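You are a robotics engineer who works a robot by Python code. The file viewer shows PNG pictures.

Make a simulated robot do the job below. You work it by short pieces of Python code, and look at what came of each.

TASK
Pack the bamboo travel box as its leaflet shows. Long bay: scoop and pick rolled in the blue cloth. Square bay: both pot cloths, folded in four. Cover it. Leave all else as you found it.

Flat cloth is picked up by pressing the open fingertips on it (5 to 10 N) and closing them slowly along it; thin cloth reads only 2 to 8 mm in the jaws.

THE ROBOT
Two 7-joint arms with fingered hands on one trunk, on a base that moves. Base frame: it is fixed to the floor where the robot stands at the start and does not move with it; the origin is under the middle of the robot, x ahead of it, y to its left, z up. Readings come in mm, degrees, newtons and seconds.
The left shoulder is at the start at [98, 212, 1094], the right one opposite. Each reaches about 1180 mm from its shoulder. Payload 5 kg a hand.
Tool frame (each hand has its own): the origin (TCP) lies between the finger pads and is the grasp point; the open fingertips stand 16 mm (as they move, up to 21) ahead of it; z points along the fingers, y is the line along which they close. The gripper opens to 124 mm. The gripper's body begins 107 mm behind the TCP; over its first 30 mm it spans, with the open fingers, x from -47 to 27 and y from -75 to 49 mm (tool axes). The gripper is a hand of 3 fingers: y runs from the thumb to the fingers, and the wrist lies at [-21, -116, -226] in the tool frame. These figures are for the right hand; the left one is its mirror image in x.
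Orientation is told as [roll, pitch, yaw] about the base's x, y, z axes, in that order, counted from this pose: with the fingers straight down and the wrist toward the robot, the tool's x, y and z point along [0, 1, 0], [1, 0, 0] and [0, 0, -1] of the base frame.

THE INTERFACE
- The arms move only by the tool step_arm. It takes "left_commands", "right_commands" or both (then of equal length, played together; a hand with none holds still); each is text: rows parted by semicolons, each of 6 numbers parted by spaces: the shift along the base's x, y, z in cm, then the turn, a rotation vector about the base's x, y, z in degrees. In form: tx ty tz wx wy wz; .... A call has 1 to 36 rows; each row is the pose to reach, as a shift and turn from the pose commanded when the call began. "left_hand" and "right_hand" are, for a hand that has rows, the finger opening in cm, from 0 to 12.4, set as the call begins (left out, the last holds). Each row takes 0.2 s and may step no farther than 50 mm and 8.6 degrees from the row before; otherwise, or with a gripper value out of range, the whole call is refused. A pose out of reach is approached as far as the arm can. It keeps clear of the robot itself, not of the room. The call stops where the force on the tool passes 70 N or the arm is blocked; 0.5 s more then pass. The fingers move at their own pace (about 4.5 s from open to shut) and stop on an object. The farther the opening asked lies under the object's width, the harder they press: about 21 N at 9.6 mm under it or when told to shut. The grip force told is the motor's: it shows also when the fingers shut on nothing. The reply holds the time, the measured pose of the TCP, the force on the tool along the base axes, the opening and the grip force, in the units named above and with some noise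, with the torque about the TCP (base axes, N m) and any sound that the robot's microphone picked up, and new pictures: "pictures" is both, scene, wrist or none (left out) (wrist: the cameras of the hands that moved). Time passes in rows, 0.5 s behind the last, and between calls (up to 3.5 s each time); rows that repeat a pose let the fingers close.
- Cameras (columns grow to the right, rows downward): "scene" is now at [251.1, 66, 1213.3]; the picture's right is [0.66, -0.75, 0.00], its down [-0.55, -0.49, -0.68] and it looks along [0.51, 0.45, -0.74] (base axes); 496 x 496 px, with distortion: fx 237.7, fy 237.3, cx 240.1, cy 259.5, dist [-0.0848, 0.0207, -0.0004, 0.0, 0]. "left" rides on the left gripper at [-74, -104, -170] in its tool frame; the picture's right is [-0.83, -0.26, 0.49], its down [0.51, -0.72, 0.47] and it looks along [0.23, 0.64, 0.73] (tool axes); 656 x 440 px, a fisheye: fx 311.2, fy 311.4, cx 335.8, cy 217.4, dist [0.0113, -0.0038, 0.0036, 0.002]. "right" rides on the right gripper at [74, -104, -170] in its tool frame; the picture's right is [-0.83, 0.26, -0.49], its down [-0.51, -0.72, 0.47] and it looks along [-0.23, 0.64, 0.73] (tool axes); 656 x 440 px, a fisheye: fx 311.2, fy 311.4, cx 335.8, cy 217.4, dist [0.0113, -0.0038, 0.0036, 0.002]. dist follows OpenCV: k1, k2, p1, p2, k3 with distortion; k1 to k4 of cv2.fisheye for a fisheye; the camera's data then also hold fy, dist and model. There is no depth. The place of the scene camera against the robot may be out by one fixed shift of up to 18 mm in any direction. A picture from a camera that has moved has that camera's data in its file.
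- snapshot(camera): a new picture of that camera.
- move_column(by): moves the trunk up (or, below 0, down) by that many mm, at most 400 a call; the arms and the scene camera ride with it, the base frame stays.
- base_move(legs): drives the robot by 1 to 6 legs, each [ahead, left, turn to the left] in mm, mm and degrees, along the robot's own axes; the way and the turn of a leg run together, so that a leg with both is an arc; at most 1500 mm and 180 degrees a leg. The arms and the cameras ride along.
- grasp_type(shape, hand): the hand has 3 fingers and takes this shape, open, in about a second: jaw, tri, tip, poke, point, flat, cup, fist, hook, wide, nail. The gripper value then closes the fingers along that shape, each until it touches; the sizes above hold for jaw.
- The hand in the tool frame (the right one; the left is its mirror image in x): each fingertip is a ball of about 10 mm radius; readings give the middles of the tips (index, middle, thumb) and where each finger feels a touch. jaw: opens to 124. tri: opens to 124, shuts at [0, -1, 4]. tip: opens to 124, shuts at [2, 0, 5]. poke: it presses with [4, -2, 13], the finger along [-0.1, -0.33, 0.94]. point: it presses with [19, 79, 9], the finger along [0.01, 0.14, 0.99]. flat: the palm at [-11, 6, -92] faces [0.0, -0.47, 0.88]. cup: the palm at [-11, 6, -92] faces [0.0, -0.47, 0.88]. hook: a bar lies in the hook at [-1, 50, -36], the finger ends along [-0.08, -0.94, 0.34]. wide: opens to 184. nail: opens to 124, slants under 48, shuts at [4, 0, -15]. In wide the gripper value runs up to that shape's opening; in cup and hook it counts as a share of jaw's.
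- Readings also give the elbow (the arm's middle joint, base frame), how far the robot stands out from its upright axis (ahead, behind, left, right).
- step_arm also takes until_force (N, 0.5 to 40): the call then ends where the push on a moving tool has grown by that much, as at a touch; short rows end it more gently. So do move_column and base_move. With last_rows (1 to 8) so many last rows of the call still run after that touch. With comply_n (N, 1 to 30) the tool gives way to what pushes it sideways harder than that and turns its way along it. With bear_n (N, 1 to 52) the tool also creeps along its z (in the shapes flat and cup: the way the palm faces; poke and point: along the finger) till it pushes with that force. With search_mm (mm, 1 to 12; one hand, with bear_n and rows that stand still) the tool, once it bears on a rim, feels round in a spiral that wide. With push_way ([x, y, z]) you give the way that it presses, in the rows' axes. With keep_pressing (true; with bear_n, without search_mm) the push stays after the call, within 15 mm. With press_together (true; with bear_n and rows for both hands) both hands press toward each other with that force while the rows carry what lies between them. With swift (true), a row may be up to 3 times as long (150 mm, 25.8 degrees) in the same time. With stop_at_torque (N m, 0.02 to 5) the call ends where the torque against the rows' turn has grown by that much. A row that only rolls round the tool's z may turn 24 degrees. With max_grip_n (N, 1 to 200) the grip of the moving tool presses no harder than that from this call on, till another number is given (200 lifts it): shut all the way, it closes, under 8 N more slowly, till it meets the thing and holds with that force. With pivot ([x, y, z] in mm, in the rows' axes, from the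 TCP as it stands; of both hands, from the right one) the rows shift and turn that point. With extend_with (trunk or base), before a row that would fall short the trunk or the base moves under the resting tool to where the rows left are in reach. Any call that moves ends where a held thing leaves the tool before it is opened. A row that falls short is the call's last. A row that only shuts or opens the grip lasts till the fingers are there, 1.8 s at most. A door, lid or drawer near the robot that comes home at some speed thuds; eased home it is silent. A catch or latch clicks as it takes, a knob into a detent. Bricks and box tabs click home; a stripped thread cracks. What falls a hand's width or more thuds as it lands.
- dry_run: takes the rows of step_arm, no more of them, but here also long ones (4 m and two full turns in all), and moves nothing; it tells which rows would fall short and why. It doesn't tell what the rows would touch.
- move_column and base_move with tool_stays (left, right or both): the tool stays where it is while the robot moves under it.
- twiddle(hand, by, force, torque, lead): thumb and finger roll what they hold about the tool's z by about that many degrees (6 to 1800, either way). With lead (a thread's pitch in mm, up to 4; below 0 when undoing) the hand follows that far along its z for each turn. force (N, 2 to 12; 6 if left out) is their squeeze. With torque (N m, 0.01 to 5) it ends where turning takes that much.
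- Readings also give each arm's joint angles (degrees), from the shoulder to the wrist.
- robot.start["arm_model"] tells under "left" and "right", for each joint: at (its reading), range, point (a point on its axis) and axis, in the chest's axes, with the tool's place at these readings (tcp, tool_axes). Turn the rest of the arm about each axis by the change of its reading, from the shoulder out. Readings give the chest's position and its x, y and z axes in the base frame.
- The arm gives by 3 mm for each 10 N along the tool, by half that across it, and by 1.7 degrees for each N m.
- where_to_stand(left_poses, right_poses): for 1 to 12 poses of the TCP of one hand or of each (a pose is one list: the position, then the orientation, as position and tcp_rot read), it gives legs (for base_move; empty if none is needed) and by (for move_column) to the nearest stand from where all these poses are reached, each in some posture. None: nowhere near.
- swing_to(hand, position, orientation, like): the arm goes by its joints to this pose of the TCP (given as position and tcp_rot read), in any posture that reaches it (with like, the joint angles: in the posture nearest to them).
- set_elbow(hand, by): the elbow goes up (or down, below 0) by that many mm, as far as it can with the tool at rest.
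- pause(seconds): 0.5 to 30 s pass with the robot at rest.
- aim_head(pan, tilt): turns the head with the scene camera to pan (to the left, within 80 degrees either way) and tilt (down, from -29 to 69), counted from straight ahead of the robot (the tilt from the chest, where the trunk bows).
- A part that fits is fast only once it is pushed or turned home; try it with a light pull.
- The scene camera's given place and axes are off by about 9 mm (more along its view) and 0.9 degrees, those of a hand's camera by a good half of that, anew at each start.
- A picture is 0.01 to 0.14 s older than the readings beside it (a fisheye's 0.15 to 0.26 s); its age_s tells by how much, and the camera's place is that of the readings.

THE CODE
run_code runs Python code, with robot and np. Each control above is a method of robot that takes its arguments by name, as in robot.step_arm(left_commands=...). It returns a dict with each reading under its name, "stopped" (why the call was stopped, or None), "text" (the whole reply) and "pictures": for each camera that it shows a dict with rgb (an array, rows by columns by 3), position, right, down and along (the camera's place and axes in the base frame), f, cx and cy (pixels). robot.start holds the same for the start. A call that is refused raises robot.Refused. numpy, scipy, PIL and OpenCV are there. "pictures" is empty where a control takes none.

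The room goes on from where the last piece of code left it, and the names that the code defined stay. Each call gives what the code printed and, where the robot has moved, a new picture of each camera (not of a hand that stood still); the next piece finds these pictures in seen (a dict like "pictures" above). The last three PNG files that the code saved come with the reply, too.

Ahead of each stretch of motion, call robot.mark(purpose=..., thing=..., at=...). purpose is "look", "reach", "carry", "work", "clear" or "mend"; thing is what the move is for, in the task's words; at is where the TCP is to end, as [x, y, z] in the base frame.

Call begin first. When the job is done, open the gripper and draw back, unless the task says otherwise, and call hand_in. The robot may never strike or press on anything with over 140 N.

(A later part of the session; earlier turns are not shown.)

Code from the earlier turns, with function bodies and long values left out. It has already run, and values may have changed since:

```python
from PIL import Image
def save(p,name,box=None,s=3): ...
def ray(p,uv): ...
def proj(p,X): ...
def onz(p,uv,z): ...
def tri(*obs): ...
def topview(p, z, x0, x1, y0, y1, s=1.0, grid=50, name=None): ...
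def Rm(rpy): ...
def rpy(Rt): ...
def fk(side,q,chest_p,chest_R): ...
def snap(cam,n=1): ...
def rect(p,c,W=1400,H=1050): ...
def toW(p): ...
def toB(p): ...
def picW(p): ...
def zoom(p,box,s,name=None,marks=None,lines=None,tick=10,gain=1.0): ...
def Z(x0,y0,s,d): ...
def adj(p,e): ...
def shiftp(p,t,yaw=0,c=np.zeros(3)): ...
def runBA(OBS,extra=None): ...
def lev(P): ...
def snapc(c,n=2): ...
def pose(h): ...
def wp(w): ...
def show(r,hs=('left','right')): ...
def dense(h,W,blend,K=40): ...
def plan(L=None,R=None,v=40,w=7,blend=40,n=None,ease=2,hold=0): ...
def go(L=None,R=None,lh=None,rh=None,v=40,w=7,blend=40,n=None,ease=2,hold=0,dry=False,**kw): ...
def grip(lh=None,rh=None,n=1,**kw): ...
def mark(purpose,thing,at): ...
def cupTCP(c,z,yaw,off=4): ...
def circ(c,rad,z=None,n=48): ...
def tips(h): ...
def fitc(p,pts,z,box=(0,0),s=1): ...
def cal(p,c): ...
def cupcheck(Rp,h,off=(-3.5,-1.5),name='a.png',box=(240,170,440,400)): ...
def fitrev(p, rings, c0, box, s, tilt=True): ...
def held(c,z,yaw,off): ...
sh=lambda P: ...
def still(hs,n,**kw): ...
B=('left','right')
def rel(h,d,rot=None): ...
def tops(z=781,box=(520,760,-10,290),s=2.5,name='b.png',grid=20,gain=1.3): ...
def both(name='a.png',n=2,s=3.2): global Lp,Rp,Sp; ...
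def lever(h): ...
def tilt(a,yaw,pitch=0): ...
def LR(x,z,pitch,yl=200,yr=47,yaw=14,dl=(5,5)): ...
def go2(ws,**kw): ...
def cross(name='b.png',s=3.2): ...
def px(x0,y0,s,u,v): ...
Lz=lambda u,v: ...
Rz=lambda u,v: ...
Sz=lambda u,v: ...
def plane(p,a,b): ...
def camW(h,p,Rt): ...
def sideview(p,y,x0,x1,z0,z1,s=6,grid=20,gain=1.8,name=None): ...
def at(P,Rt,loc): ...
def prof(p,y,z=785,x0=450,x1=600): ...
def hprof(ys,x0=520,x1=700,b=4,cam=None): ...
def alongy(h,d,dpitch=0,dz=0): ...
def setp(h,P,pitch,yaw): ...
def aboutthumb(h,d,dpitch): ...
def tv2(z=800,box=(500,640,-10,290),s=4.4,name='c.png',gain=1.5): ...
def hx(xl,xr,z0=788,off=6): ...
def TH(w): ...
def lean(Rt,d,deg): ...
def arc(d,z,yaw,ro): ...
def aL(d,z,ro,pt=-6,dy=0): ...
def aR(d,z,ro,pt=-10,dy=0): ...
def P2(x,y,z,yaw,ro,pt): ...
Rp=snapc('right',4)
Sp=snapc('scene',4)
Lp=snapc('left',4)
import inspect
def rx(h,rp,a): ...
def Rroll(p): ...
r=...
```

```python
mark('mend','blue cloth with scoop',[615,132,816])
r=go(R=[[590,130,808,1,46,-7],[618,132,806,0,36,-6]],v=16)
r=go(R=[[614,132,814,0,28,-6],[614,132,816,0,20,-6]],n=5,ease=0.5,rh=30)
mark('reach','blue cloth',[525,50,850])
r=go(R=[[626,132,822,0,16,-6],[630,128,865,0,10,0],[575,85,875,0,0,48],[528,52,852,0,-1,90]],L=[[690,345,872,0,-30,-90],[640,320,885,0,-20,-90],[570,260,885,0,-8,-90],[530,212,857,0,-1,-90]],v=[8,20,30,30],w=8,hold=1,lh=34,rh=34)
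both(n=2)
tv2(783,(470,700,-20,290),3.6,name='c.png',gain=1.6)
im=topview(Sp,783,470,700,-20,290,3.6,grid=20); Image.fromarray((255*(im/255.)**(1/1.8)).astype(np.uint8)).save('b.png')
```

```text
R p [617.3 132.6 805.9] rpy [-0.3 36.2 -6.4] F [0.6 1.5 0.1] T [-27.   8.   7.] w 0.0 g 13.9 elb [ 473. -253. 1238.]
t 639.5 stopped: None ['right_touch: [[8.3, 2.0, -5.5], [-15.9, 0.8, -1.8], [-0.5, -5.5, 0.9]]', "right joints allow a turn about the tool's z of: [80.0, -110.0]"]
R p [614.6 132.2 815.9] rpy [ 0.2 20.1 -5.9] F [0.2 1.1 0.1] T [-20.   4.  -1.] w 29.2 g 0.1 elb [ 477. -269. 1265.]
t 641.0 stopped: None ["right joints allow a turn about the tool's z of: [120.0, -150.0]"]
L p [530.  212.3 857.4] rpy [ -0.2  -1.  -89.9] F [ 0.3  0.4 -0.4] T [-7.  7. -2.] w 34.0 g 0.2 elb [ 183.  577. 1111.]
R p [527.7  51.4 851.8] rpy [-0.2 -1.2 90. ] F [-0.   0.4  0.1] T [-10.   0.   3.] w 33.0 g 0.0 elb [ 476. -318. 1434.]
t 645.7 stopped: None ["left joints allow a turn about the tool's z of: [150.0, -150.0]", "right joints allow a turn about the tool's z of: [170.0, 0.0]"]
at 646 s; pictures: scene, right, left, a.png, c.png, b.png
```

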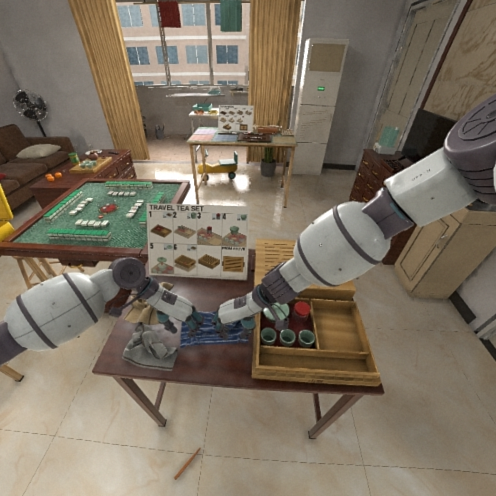

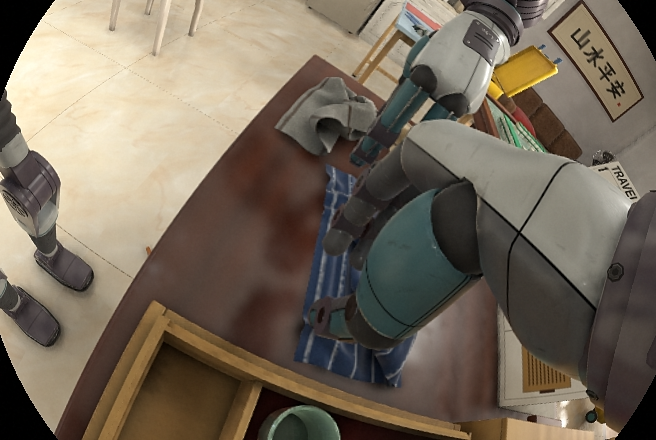

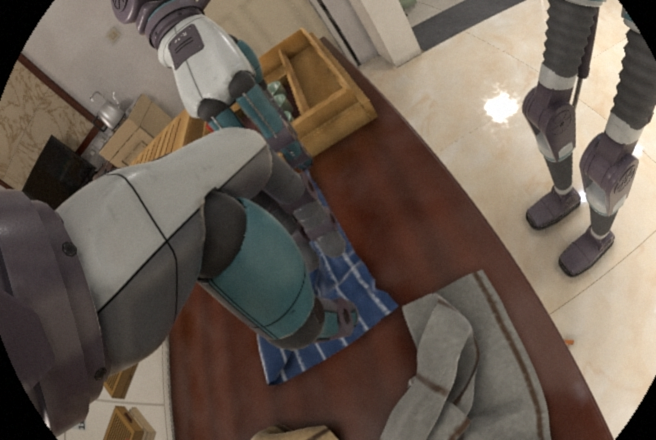

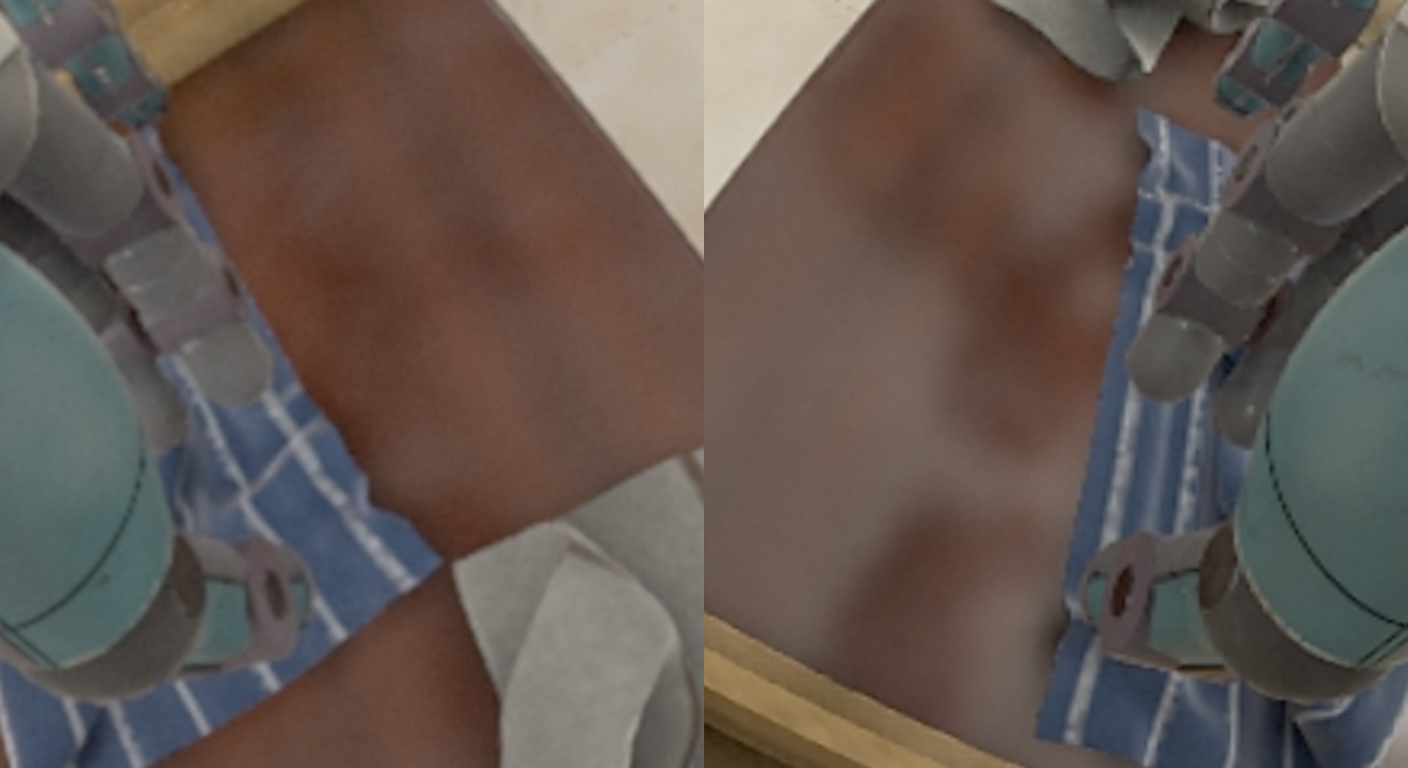

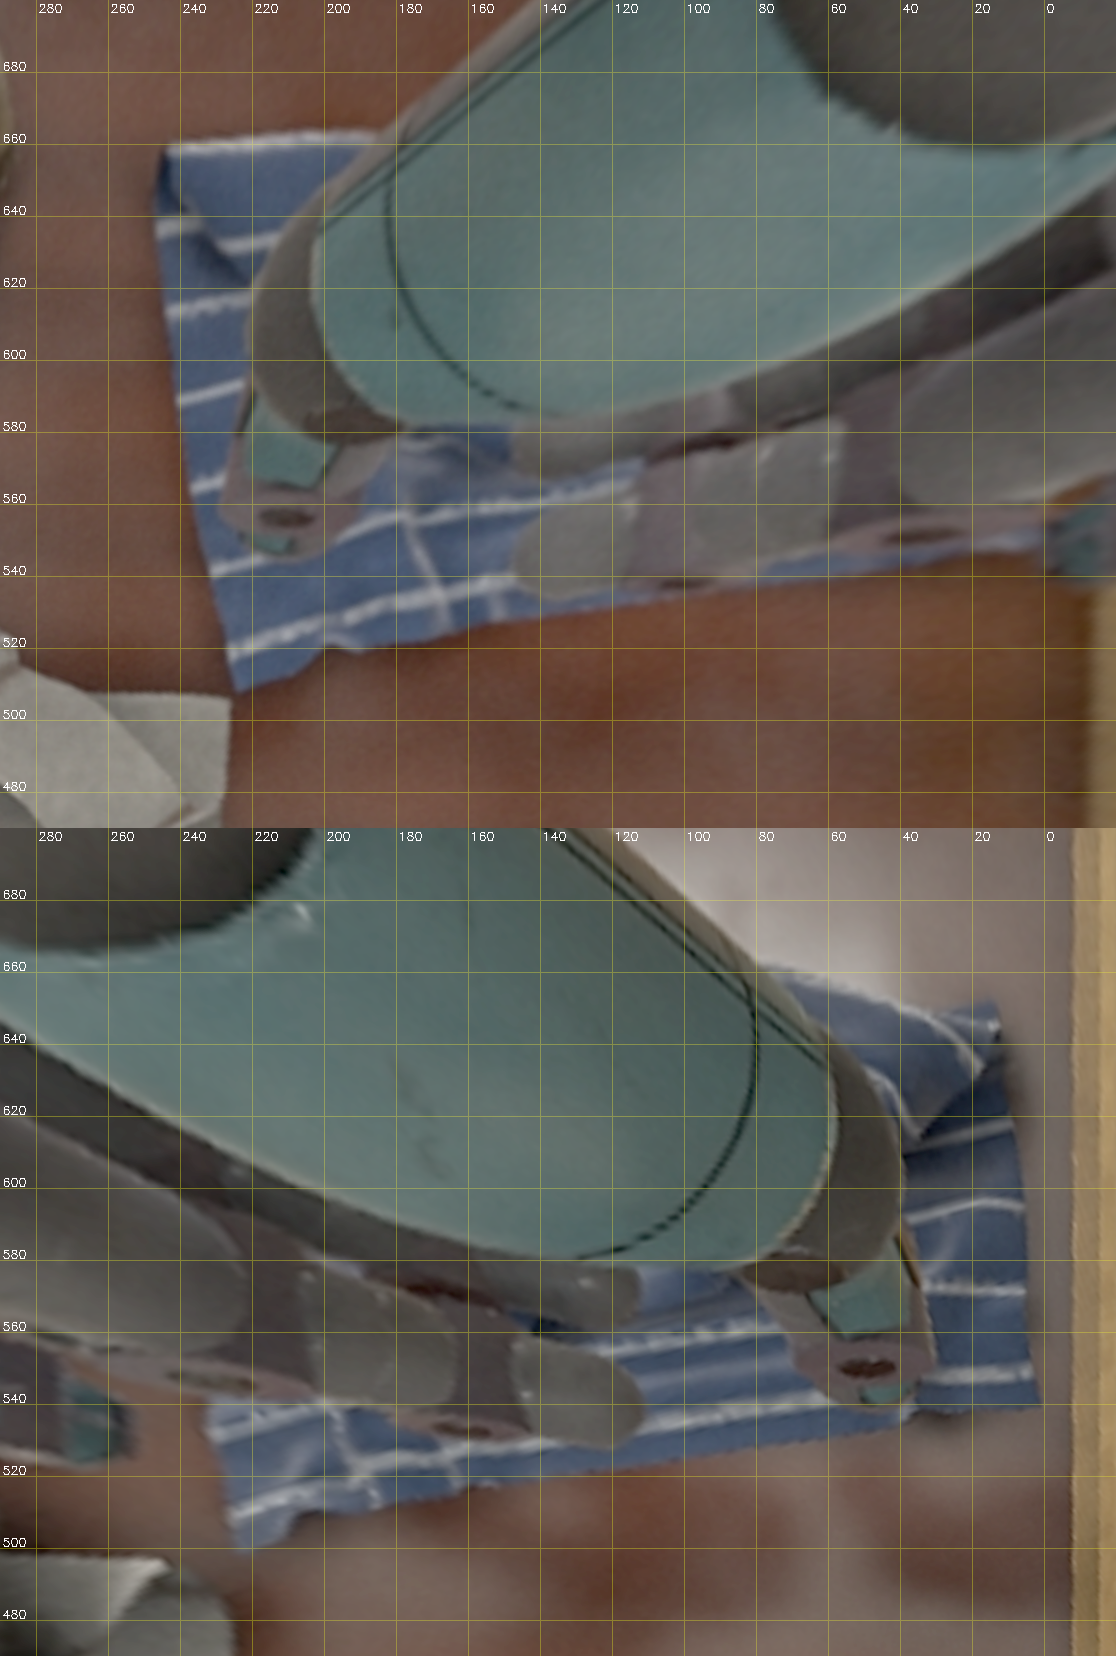

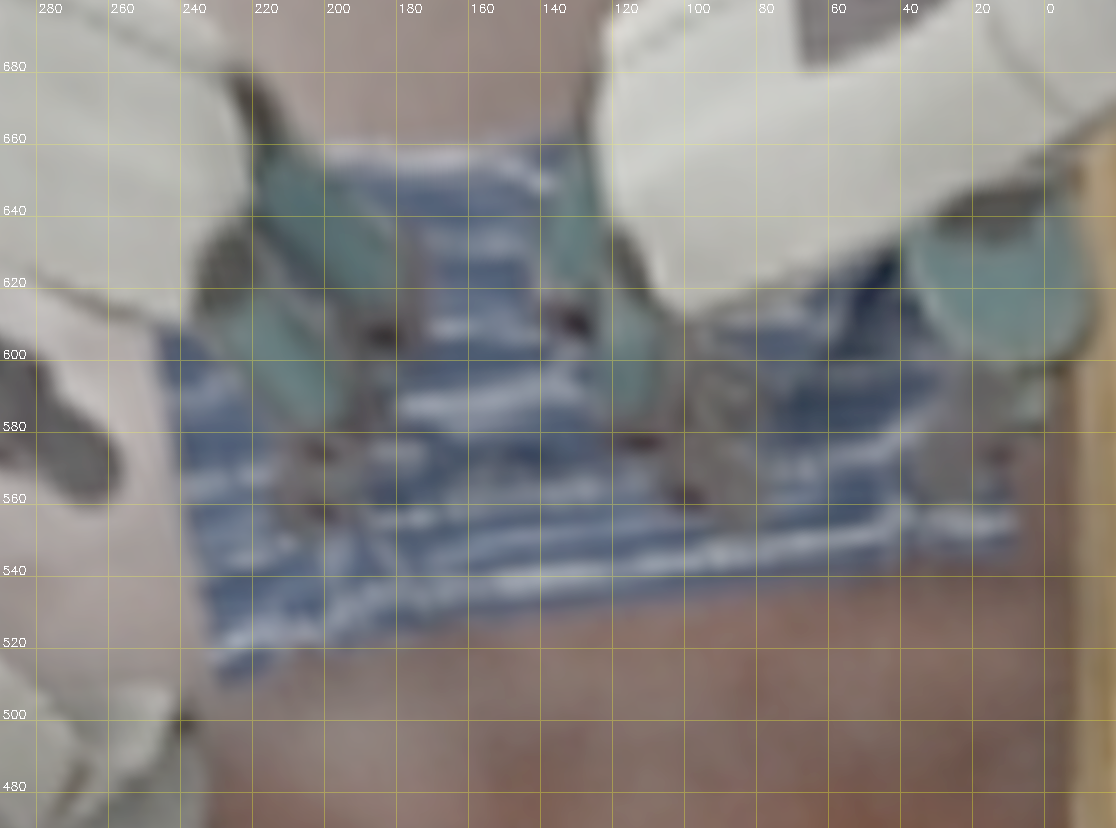

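```python
RL=Rm([0,-1,-79]); RR=Rm([0,-1,90])
pl=at([528,216.5,800],RL,TH(32)); pr=at([549,19,795],RR,TH(42))
print(pl[0],pr[0])
mark('reach','blue cloth',pr[0])
r=go(L=[(pl[0]+[0,4,25],RL),pl],R=[(pr[0]+[0,2,25],RR),pr],v=[16,10],lh=32,rh=42)
r=still(B,5,bear_n=9)
lever('left');lever('right')
print(tips('left'),tips('right'))
both()
```

```text
[533.1 190.1 804.3] [549.   50.9 799.4]
L p [532.7 189.7 804. ] rpy [  0.1  -1.4 -79.3] F [0.1 0.1 0. ] T [-3.  3. -1.] w 32.9 g 0.0 elb [ 169.  563. 1085.]
R p [549.5  50.7 800.1] rpy [-0.1 -0.8 90. ] F [0.3 0.1 0.4] T [-5.  4.  5.] w 40.5 g 0.0 elb [ 482. -309. 1385.]
t 647.3 stopped: None ["left joints allow a turn about the tool's z of: [160.0, -200.0]", "right joints allow a turn about the tool's z of: [180.0, -360.0]"]
L p [532.7 189.4 801. ] rpy [  0.2  -0.8 -79.2] F [-0.5  1.  10.1] T [23. 16.  0.] w 31.9 g 0.1 elb [ 171.  561. 1083.]
R p [548.6  51.6 793.7] rpy [-0.1 -0.3 90.1] F [ 1.8 -0.4  9.2] T [-33.  11.  15.] w 43.4 g 0.0 elb [ 484. -303. 1381.]
t 648.9 stopped: None ['left_touch: [-, -, [-4.4, -31.0, 16.0]]', 'right_touch: [-, -, [4.5, -36.7, 16.4]]', "left joints allow a turn about the tool's z of: [160.0, -200.0]", "right joints allow a turn about the tool's z of: [180.0, -290.0]"]
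left Ftool [ -0.3  -1.  -10.1] load centre y_t -23.5
right Ftool [-1.8 -0.3 -9.2] load centre y_t -35.8
[[529.7 162.2 795.9]
 [552.7 166.5 796.4]
 [528.  216.1 797.1]] [[539.9  81.8 788.6]
 [565.3  83.  788.9]
 [550.   19.7 790.5]]
at 649 s; pictures: scene, right, left, a.png
```

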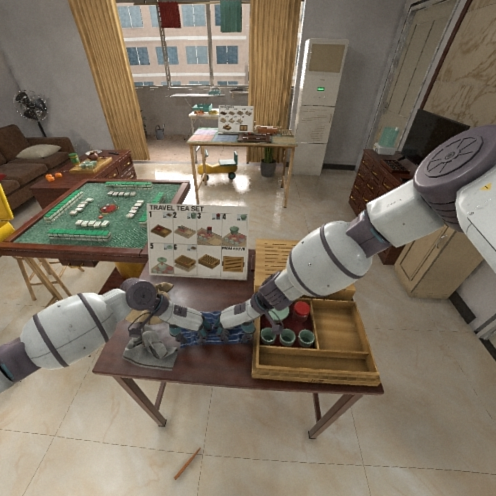

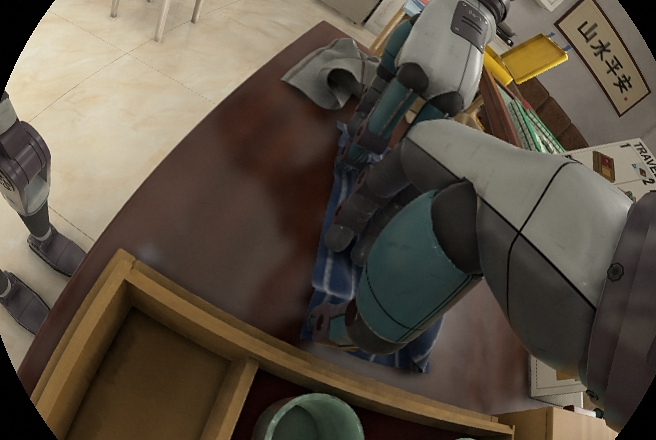

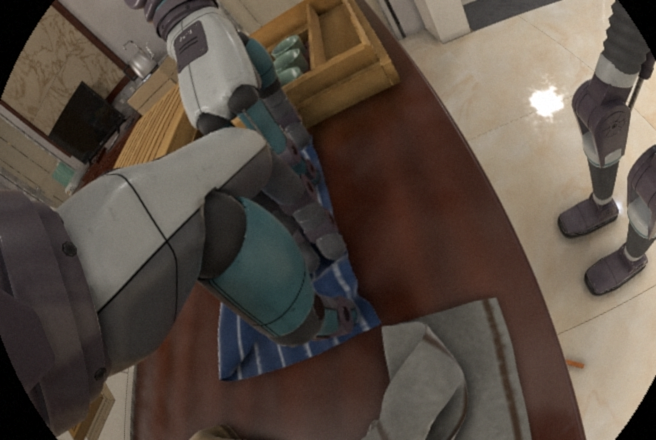

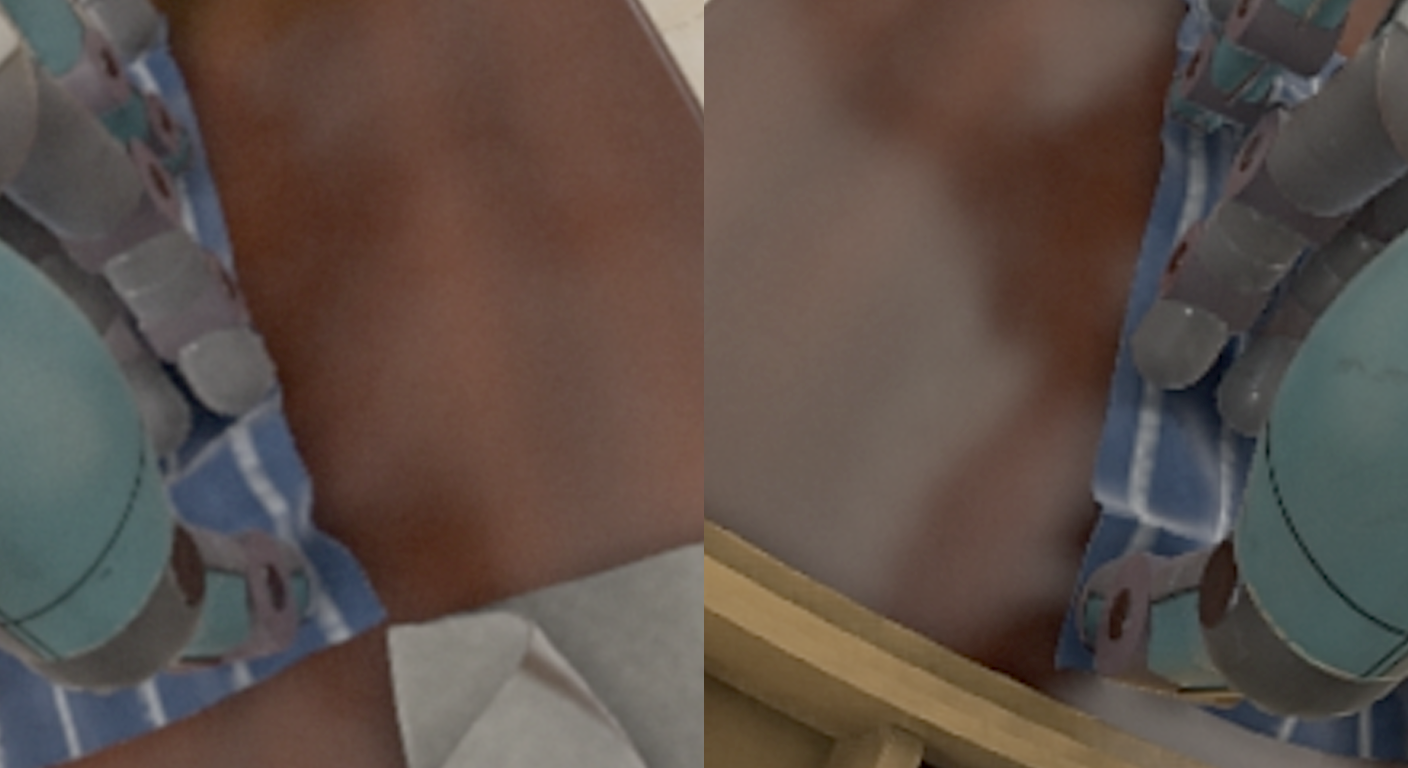

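```python
mark('work','blue cloth',[548,70,820])
r=go(L=[alongy('left',9,0.5)],R=[alongy('right',15,0.5)],n=9,ease=0.5,hold=3,bear_n=9,lh=0,rh=0,max_grip_n=16)
r=go(L=[alongy('left',0,-5,24)],R=[alongy('right',3,-5,24)],v=7,hold=1)
both()
zoom(Sp,(160,280,270,360),11,name='b.png',gain=1.6)
```

```text
L p [534.4 180.7 800.8] rpy [  0.4  -0.7 -79.2] F [-0.9  2.1  7.2] T [ 8.  9. -2.] w 0.0 g 15.6 elb [ 175.  557. 1080.]
R p [549.   65.8 794.8] rpy [-0.2 -0.5 90.1] F [ 1.2 -2.2  7.5] T [-21.  11.  10.] w 0.0 g 16.1 elb [ 486. -294. 1380.]
t 651.4 stopped: None ['right_touch: [-, -, [3.4, -16.7, 17.2]]', "left joints allow a turn about the tool's z of: [160.0, -200.0]", "right joints allow a turn about the tool's z of: [180.0, -360.0]"]
L p [533.6 180.8 819.9] rpy [  0.2  -5.4 -79.1] F [ 0.3  0.3 -0.2] T [-6.  4. -4.] w 0.0 g 3.0 elb [ 164.  565. 1085.]
R p [549.3  69.3 815.6] rpy [-0.1 -5.2 90.1] F [ 0.4  0.3 -0.2] T [-7.  5.  5.] w 0.0 g 15.8 elb [ 478. -329. 1374.]
t 654.0 stopped: None ["left joints allow a turn about the tool's z of: [160.0, -190.0]", "right joints allow a turn about the tool's z of: [180.0, -290.0]"]
at 655 s; pictures: scene, right, left, a.png, b.png
```

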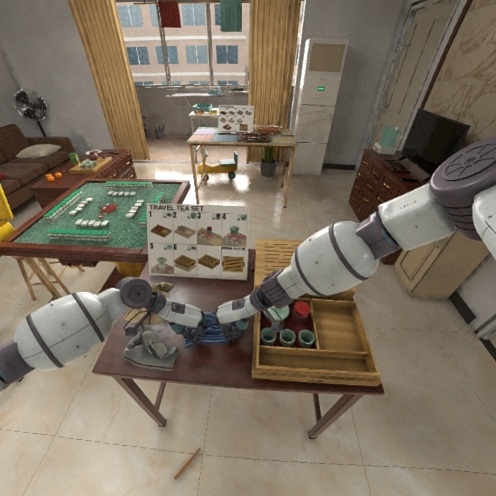

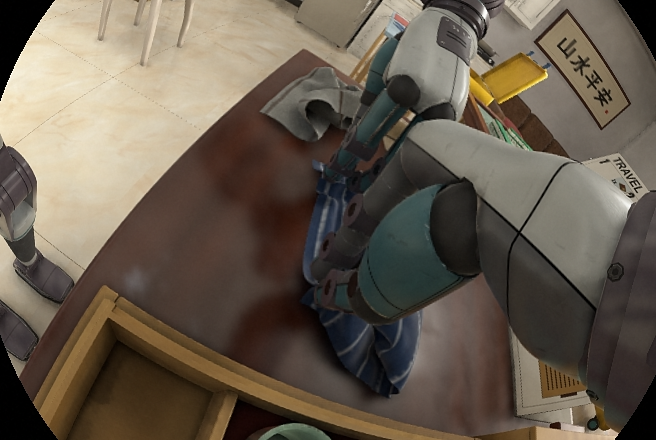

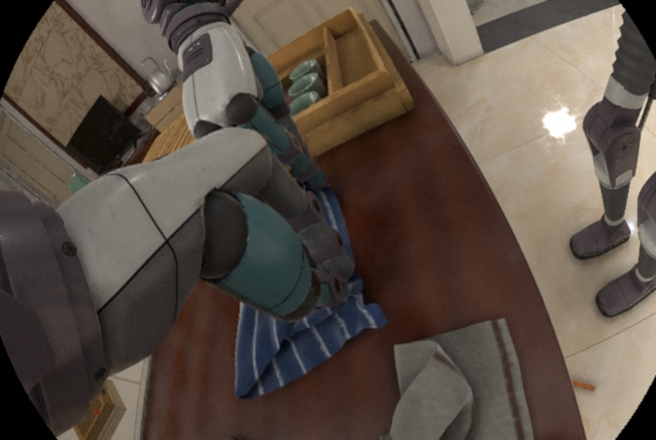

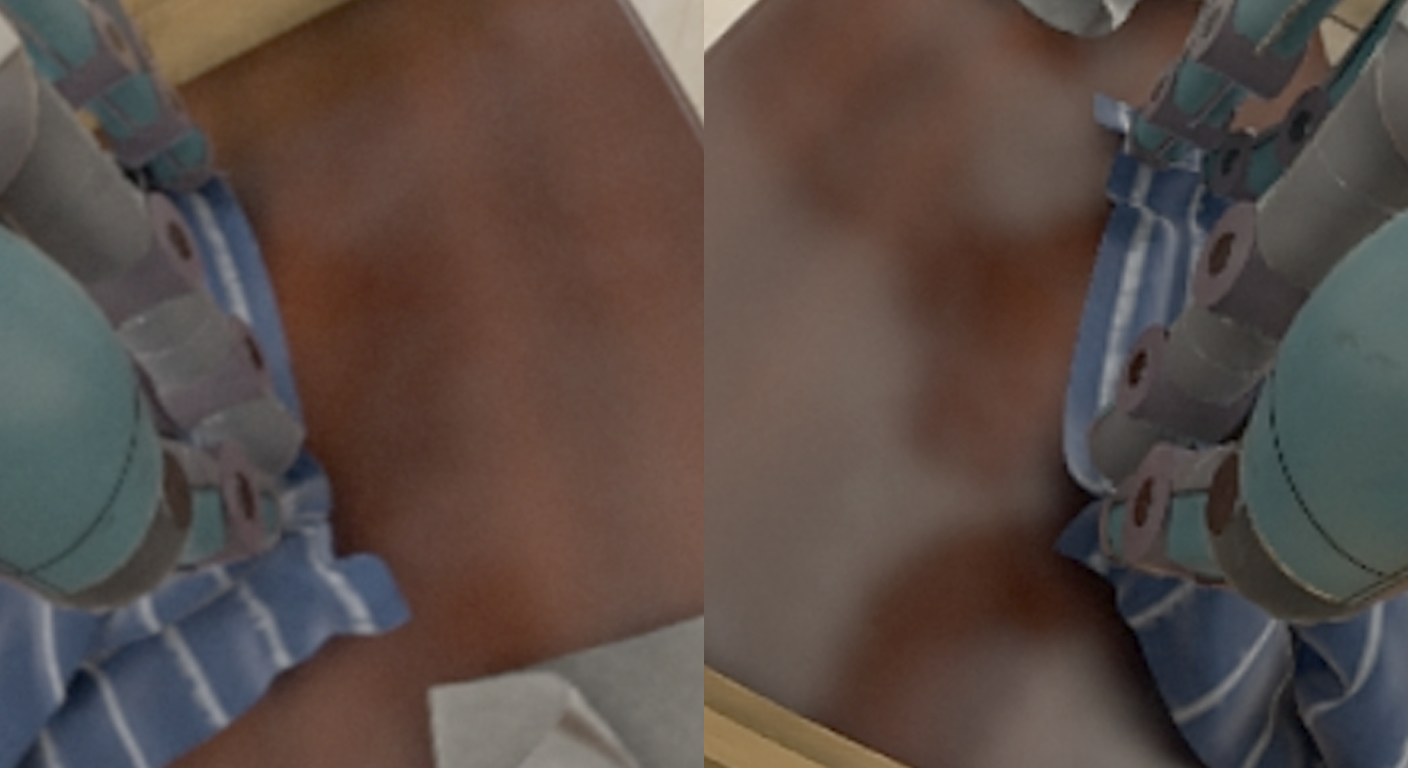

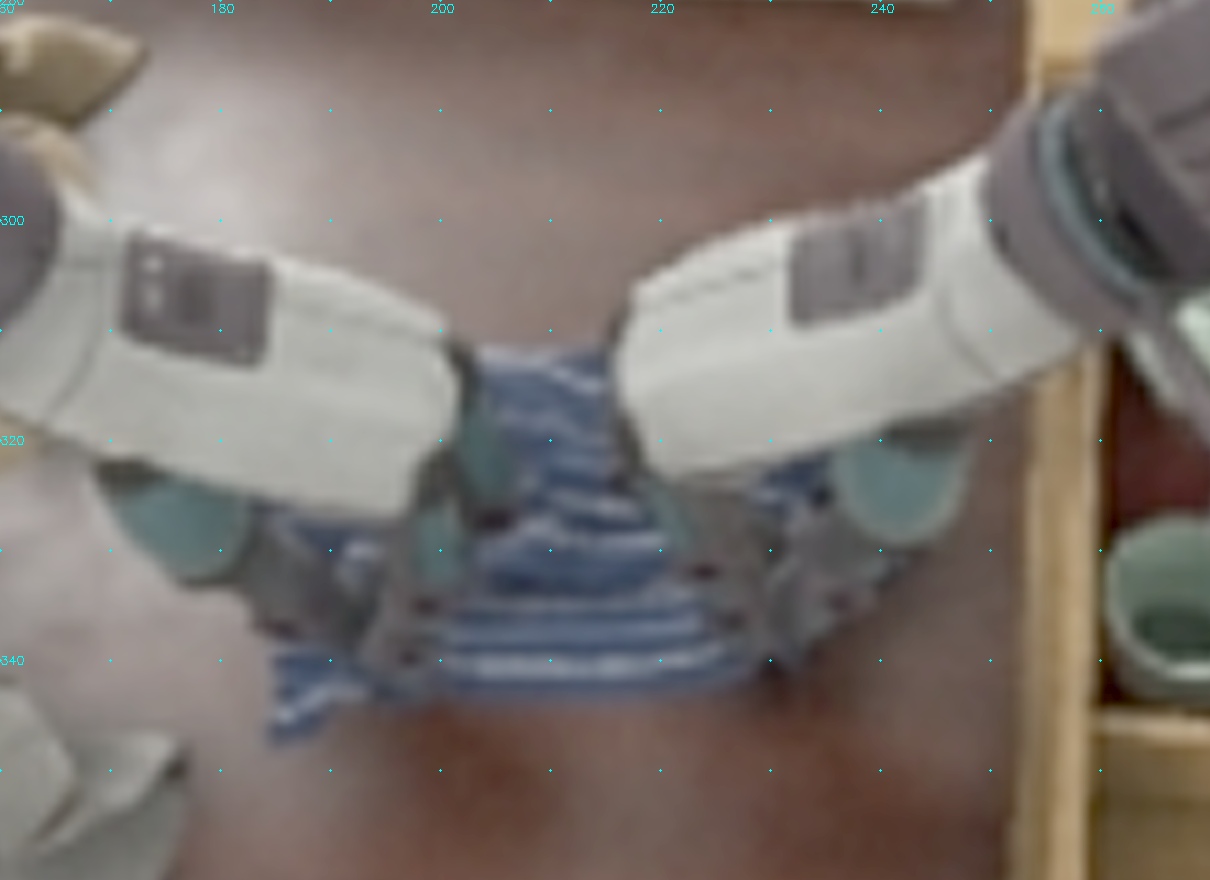

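```python
print(onz(Lp,(388,322),784),onz(Lp,(358,330),784),onz(Lp,(345,340),784),onz(Lp,(362,290),790))
RL=Rm([0,-0.5,-82])
pl=at([529,201,800],RL,TH(33)); print(pl[0])
mark('mend','blue cloth',pl[0])
r=go(L=[(pl[0]+[0,5,22],RL),pl],R=[[549,69,812,0,-20,90],[549,69,808,0,-24,90]],n=9,v=[3,8],lh=33)
r=still(['left'],5,bear_n=9)
lever('left'); print(tips('left'))
both()
```

```text
[508.2 210.2 784. ] [532.  209.9 784. ] [543.3 215.1 784. ] [522.5 182.1 790. ]
[532.8 173.8 804. ]
L p [532.9 174.2 803.4] rpy [  0.1  -1.  -82.1] F [ 0.5  0.2 -0.1] T [-6.  7. -3.] w 33.4 g 0.0 elb [ 180.  553. 1078.]
R p [548.5  69.  807.7] rpy [  0.2 -24.   90.1] F [ 1.3  0.7 -0.1] T [-7. 13. 18.] w 0.0 g 16.2 elb [ 428. -428. 1261.]
t 657.6 stopped: None ["left joints allow a turn about the tool's z of: [160.0, -200.0]", "right joints allow a turn about the tool's z of: [200.0, -250.0]"]
L p [533.  173.5 801.3] rpy [  0.1  -0.5 -82. ] F [-0.1  0.7 10.8] T [34. 12. -2.] w 31.6 g 0.1 elb [ 182.  551. 1077.]
t 658.8 stopped: None ['left_touch: [-, -, [-4.8, -32.1, 16.6]]', "left joints allow a turn about the tool's z of: [160.0, -200.0]"]
left Ftool [  0.1  -0.6 -10.8] load centre y_t -32.1
[[528.7 146.2 797. ]
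 [551.  149.4 796.1]
 [529.5 200.1 796.8]]
at 659 s; pictures: scene, right, left, a.png
```

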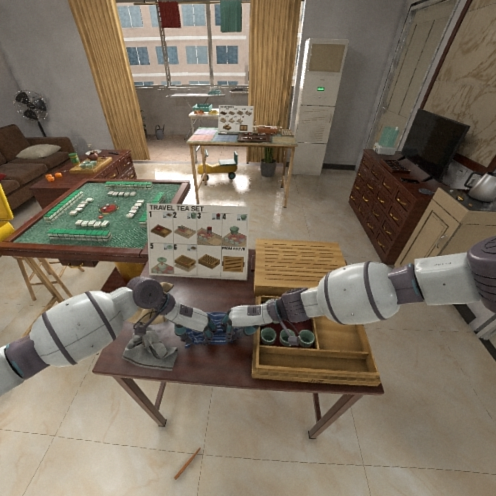

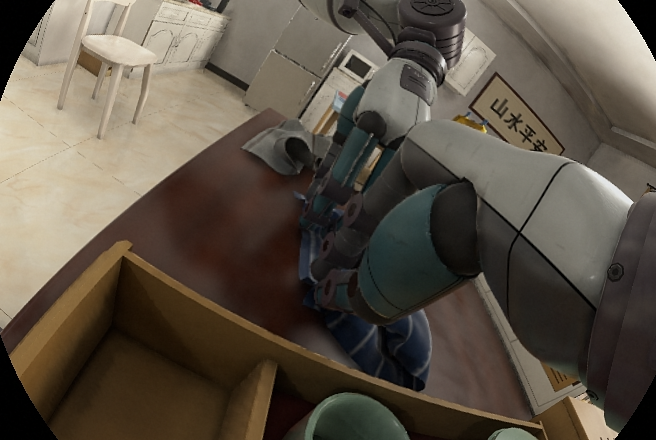

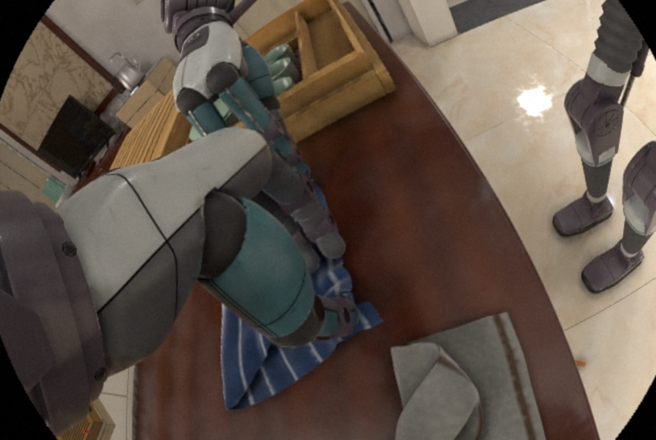

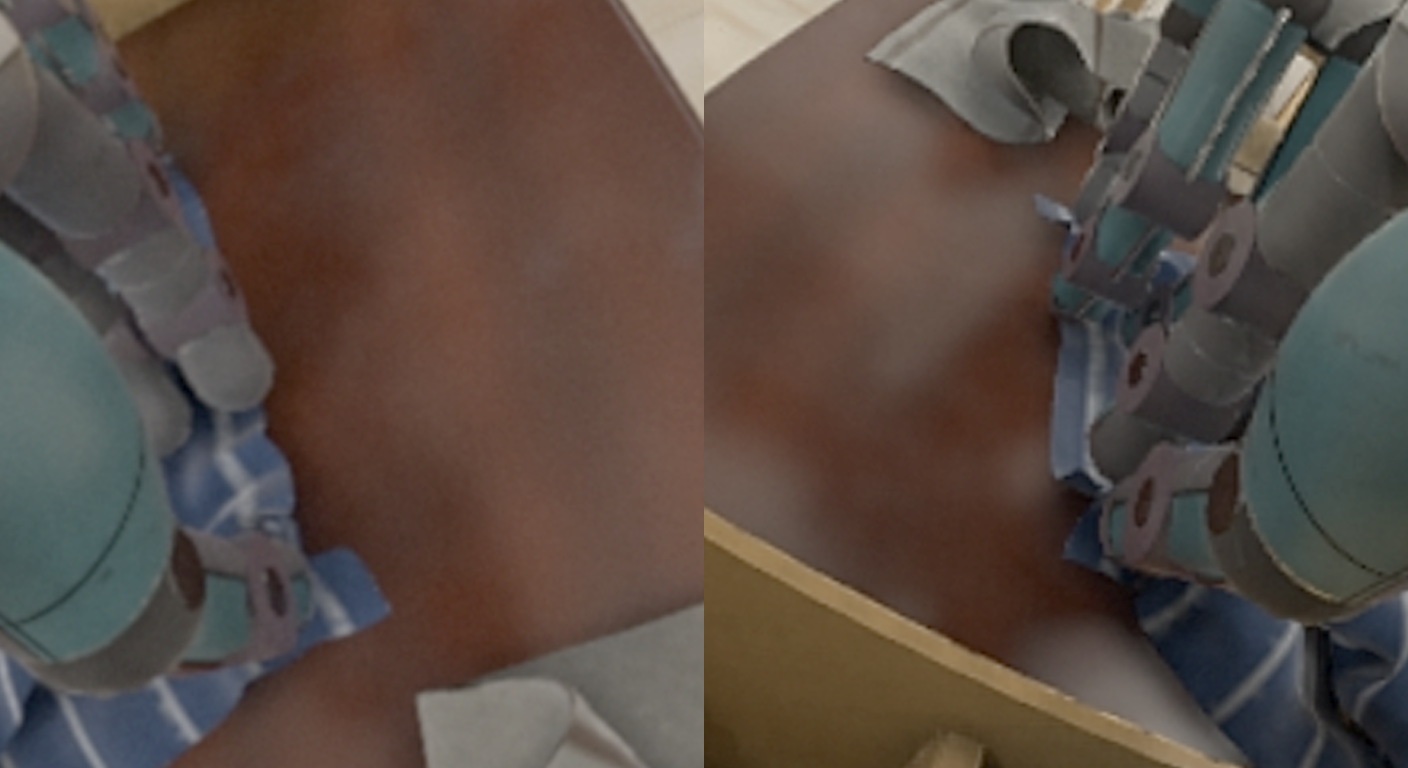

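```python
p,Rt=alongy('left',11,1.5); p=p+[2,0,0]
r=go(L=[(p,Rt)],n=8,ease=0.5,hold=3,bear_n=9,lh=0,max_grip_n=16)
r=go(L=[alongy('left',0,-14,24)],R=[[549,71,818,0,-18,90]],v=7,hold=1)
both()
zoom(Sp,(160,280,270,360),11,name='b.png',gain=1.6)
```

```text
L p [536.7 162.9 800.8] rpy [ -0.2   0.7 -82. ] F [-1.2  1.5  8.8] T [ 6.  9. -1.] w 0.0 g 16.4 elb [ 190.  543. 1073.]
t 661.2 stopped: None ['left_touch: [-, -, [-2.6, -16.0, 16.6]]', "left joints allow a turn about the tool's z of: [160.0, -200.0]"]
L p [537.1 163.4 821.3] rpy [ -0.2 -13.5 -82.1] F [0.2 0.5 0.3] T [-5. 10. -8.] w 0.0 g 16.4 elb [ 158.  554. 1069.]
R p [550.   71.4 818.1] rpy [ -0.1 -18.1  90.1] F [ 0.8  0.6 -0.6] T [-3. 12. 13.] w 0.0 g 16.4 elb [ 447. -405. 1301.]
t 663.2 stopped: None ["left joints allow a turn about the tool's z of: [150.0, -190.0]", "right joints allow a turn about the tool's z of: [190.0, -260.0]"]
at 664 s; pictures: scene, right, left, a.png, b.png
```

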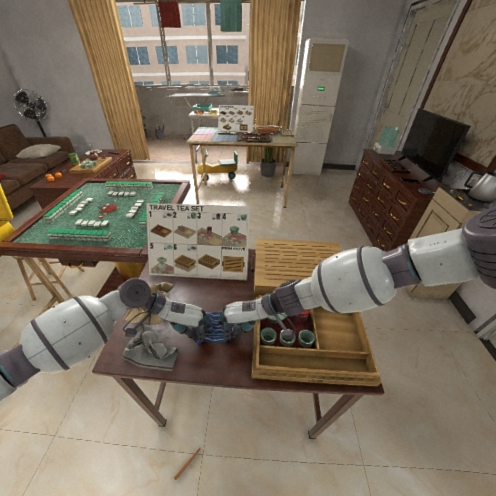

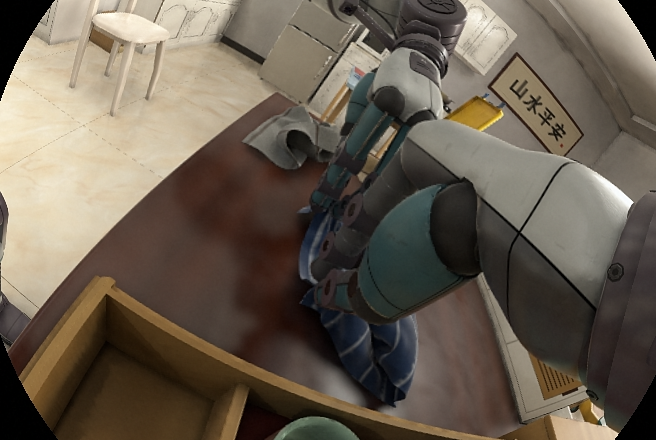

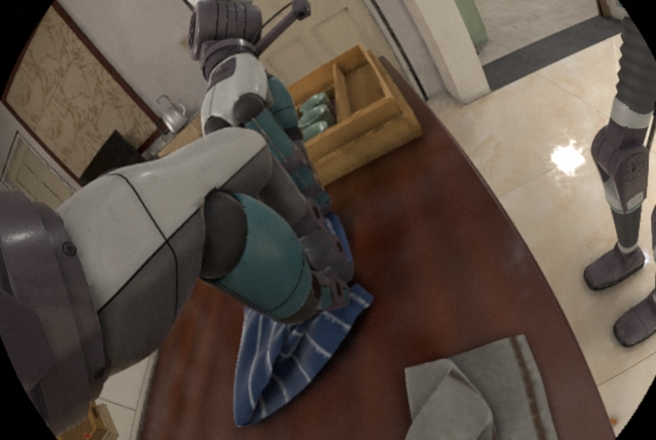

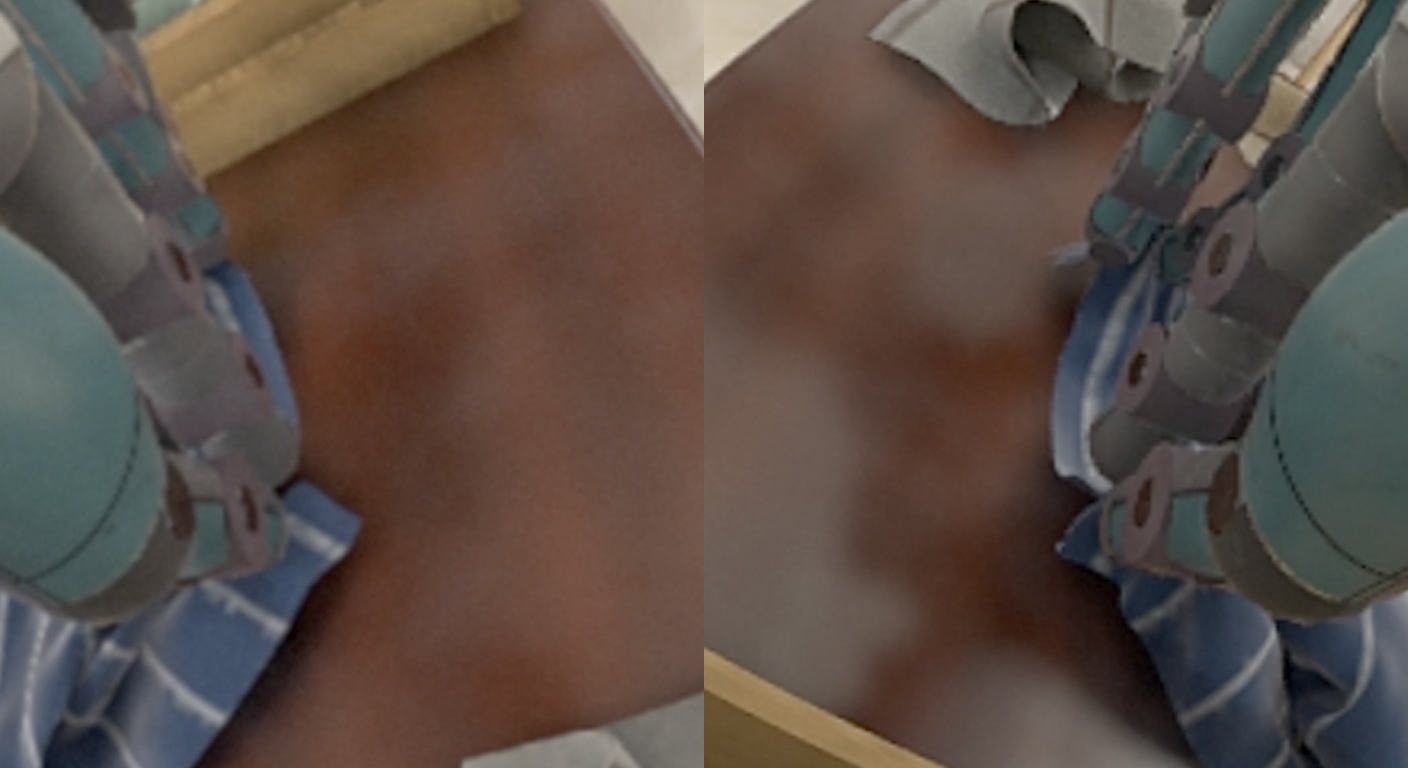

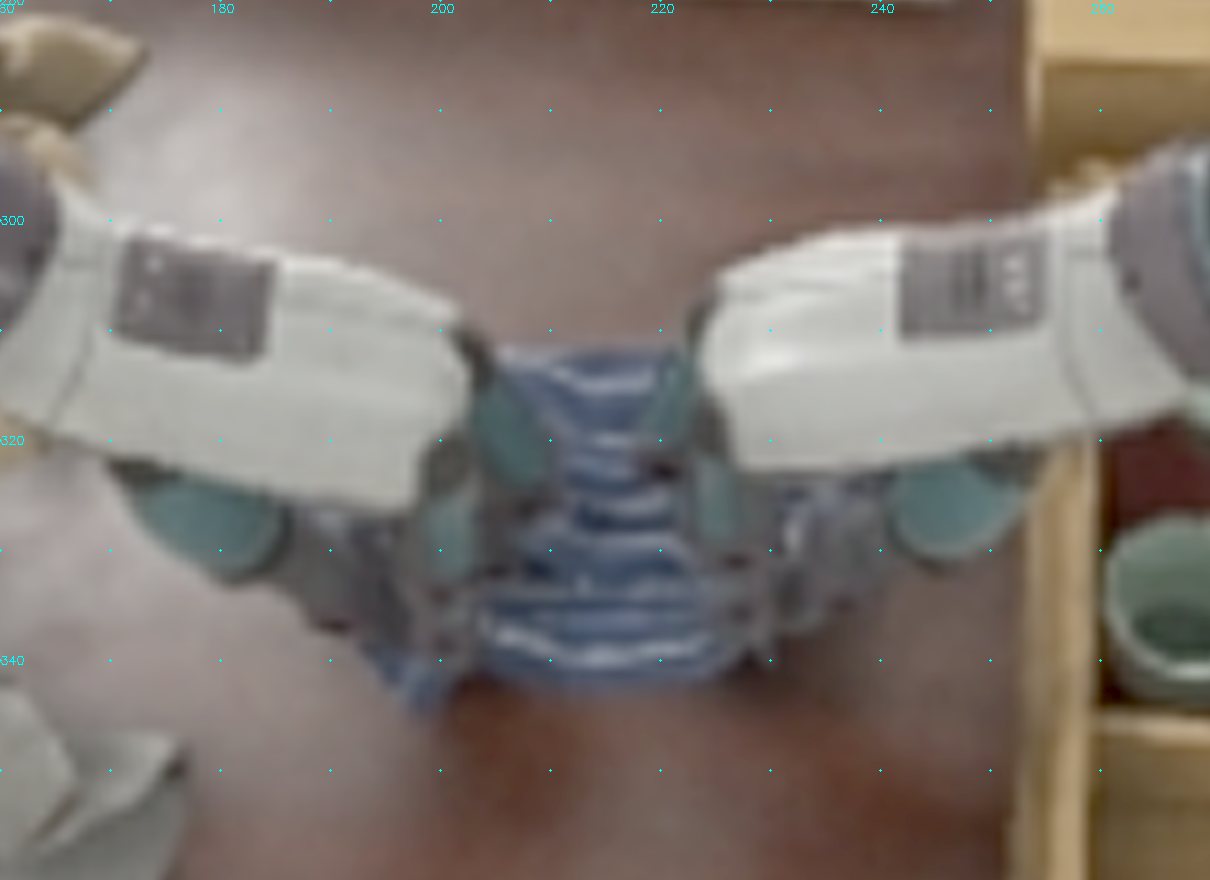

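```python
mark('carry','blue cloth',[620,75,975])
Lw=[[575,168,868,0,-14,-86],[610,170,915,0,-15,-89],[624,170,978,0,-15,-90]]
Rw=[[580,74,864,0,-16,90],[607,75,910,0,-15,90],[618,75,973,0,-15,90]]
r=go(L=Lw,R=Rw,v=[18,16,11],hold=1)
both()
Image.fromarray(np.hstack([zoom(Lp,(220,130,500,440),3,gain=1.6),zoom(Rp,(170,130,450,440),3,gain=1.6)])).save('a.png')
zoom(Sp,(160,250,270,350),10,name='b.png',gain=1.6)
```

```text
L p [623.8 169.4 978.3] rpy [  0.  -14.8 -89.8] F [0.6 0.2 0. ] T [-4.  7. -6.] w 0.0 g 16.0 elb [ 253.  537. 1111.]
R p [617.8  75.  973.1] rpy [  0.1 -15.   89.7] F [ 1.   0.5 -0.2] T [-4. 13. 13.] w 0.0 g 16.1 elb [ 457. -371. 1457.]
t 668.2 stopped: None ["left joints allow a turn about the tool's z of: [130.0, -200.0]", "right joints allow a turn about the tool's z of: [190.0, -360.0]"]
at 669 s; pictures: scene, right, left, a.png, b.png
```

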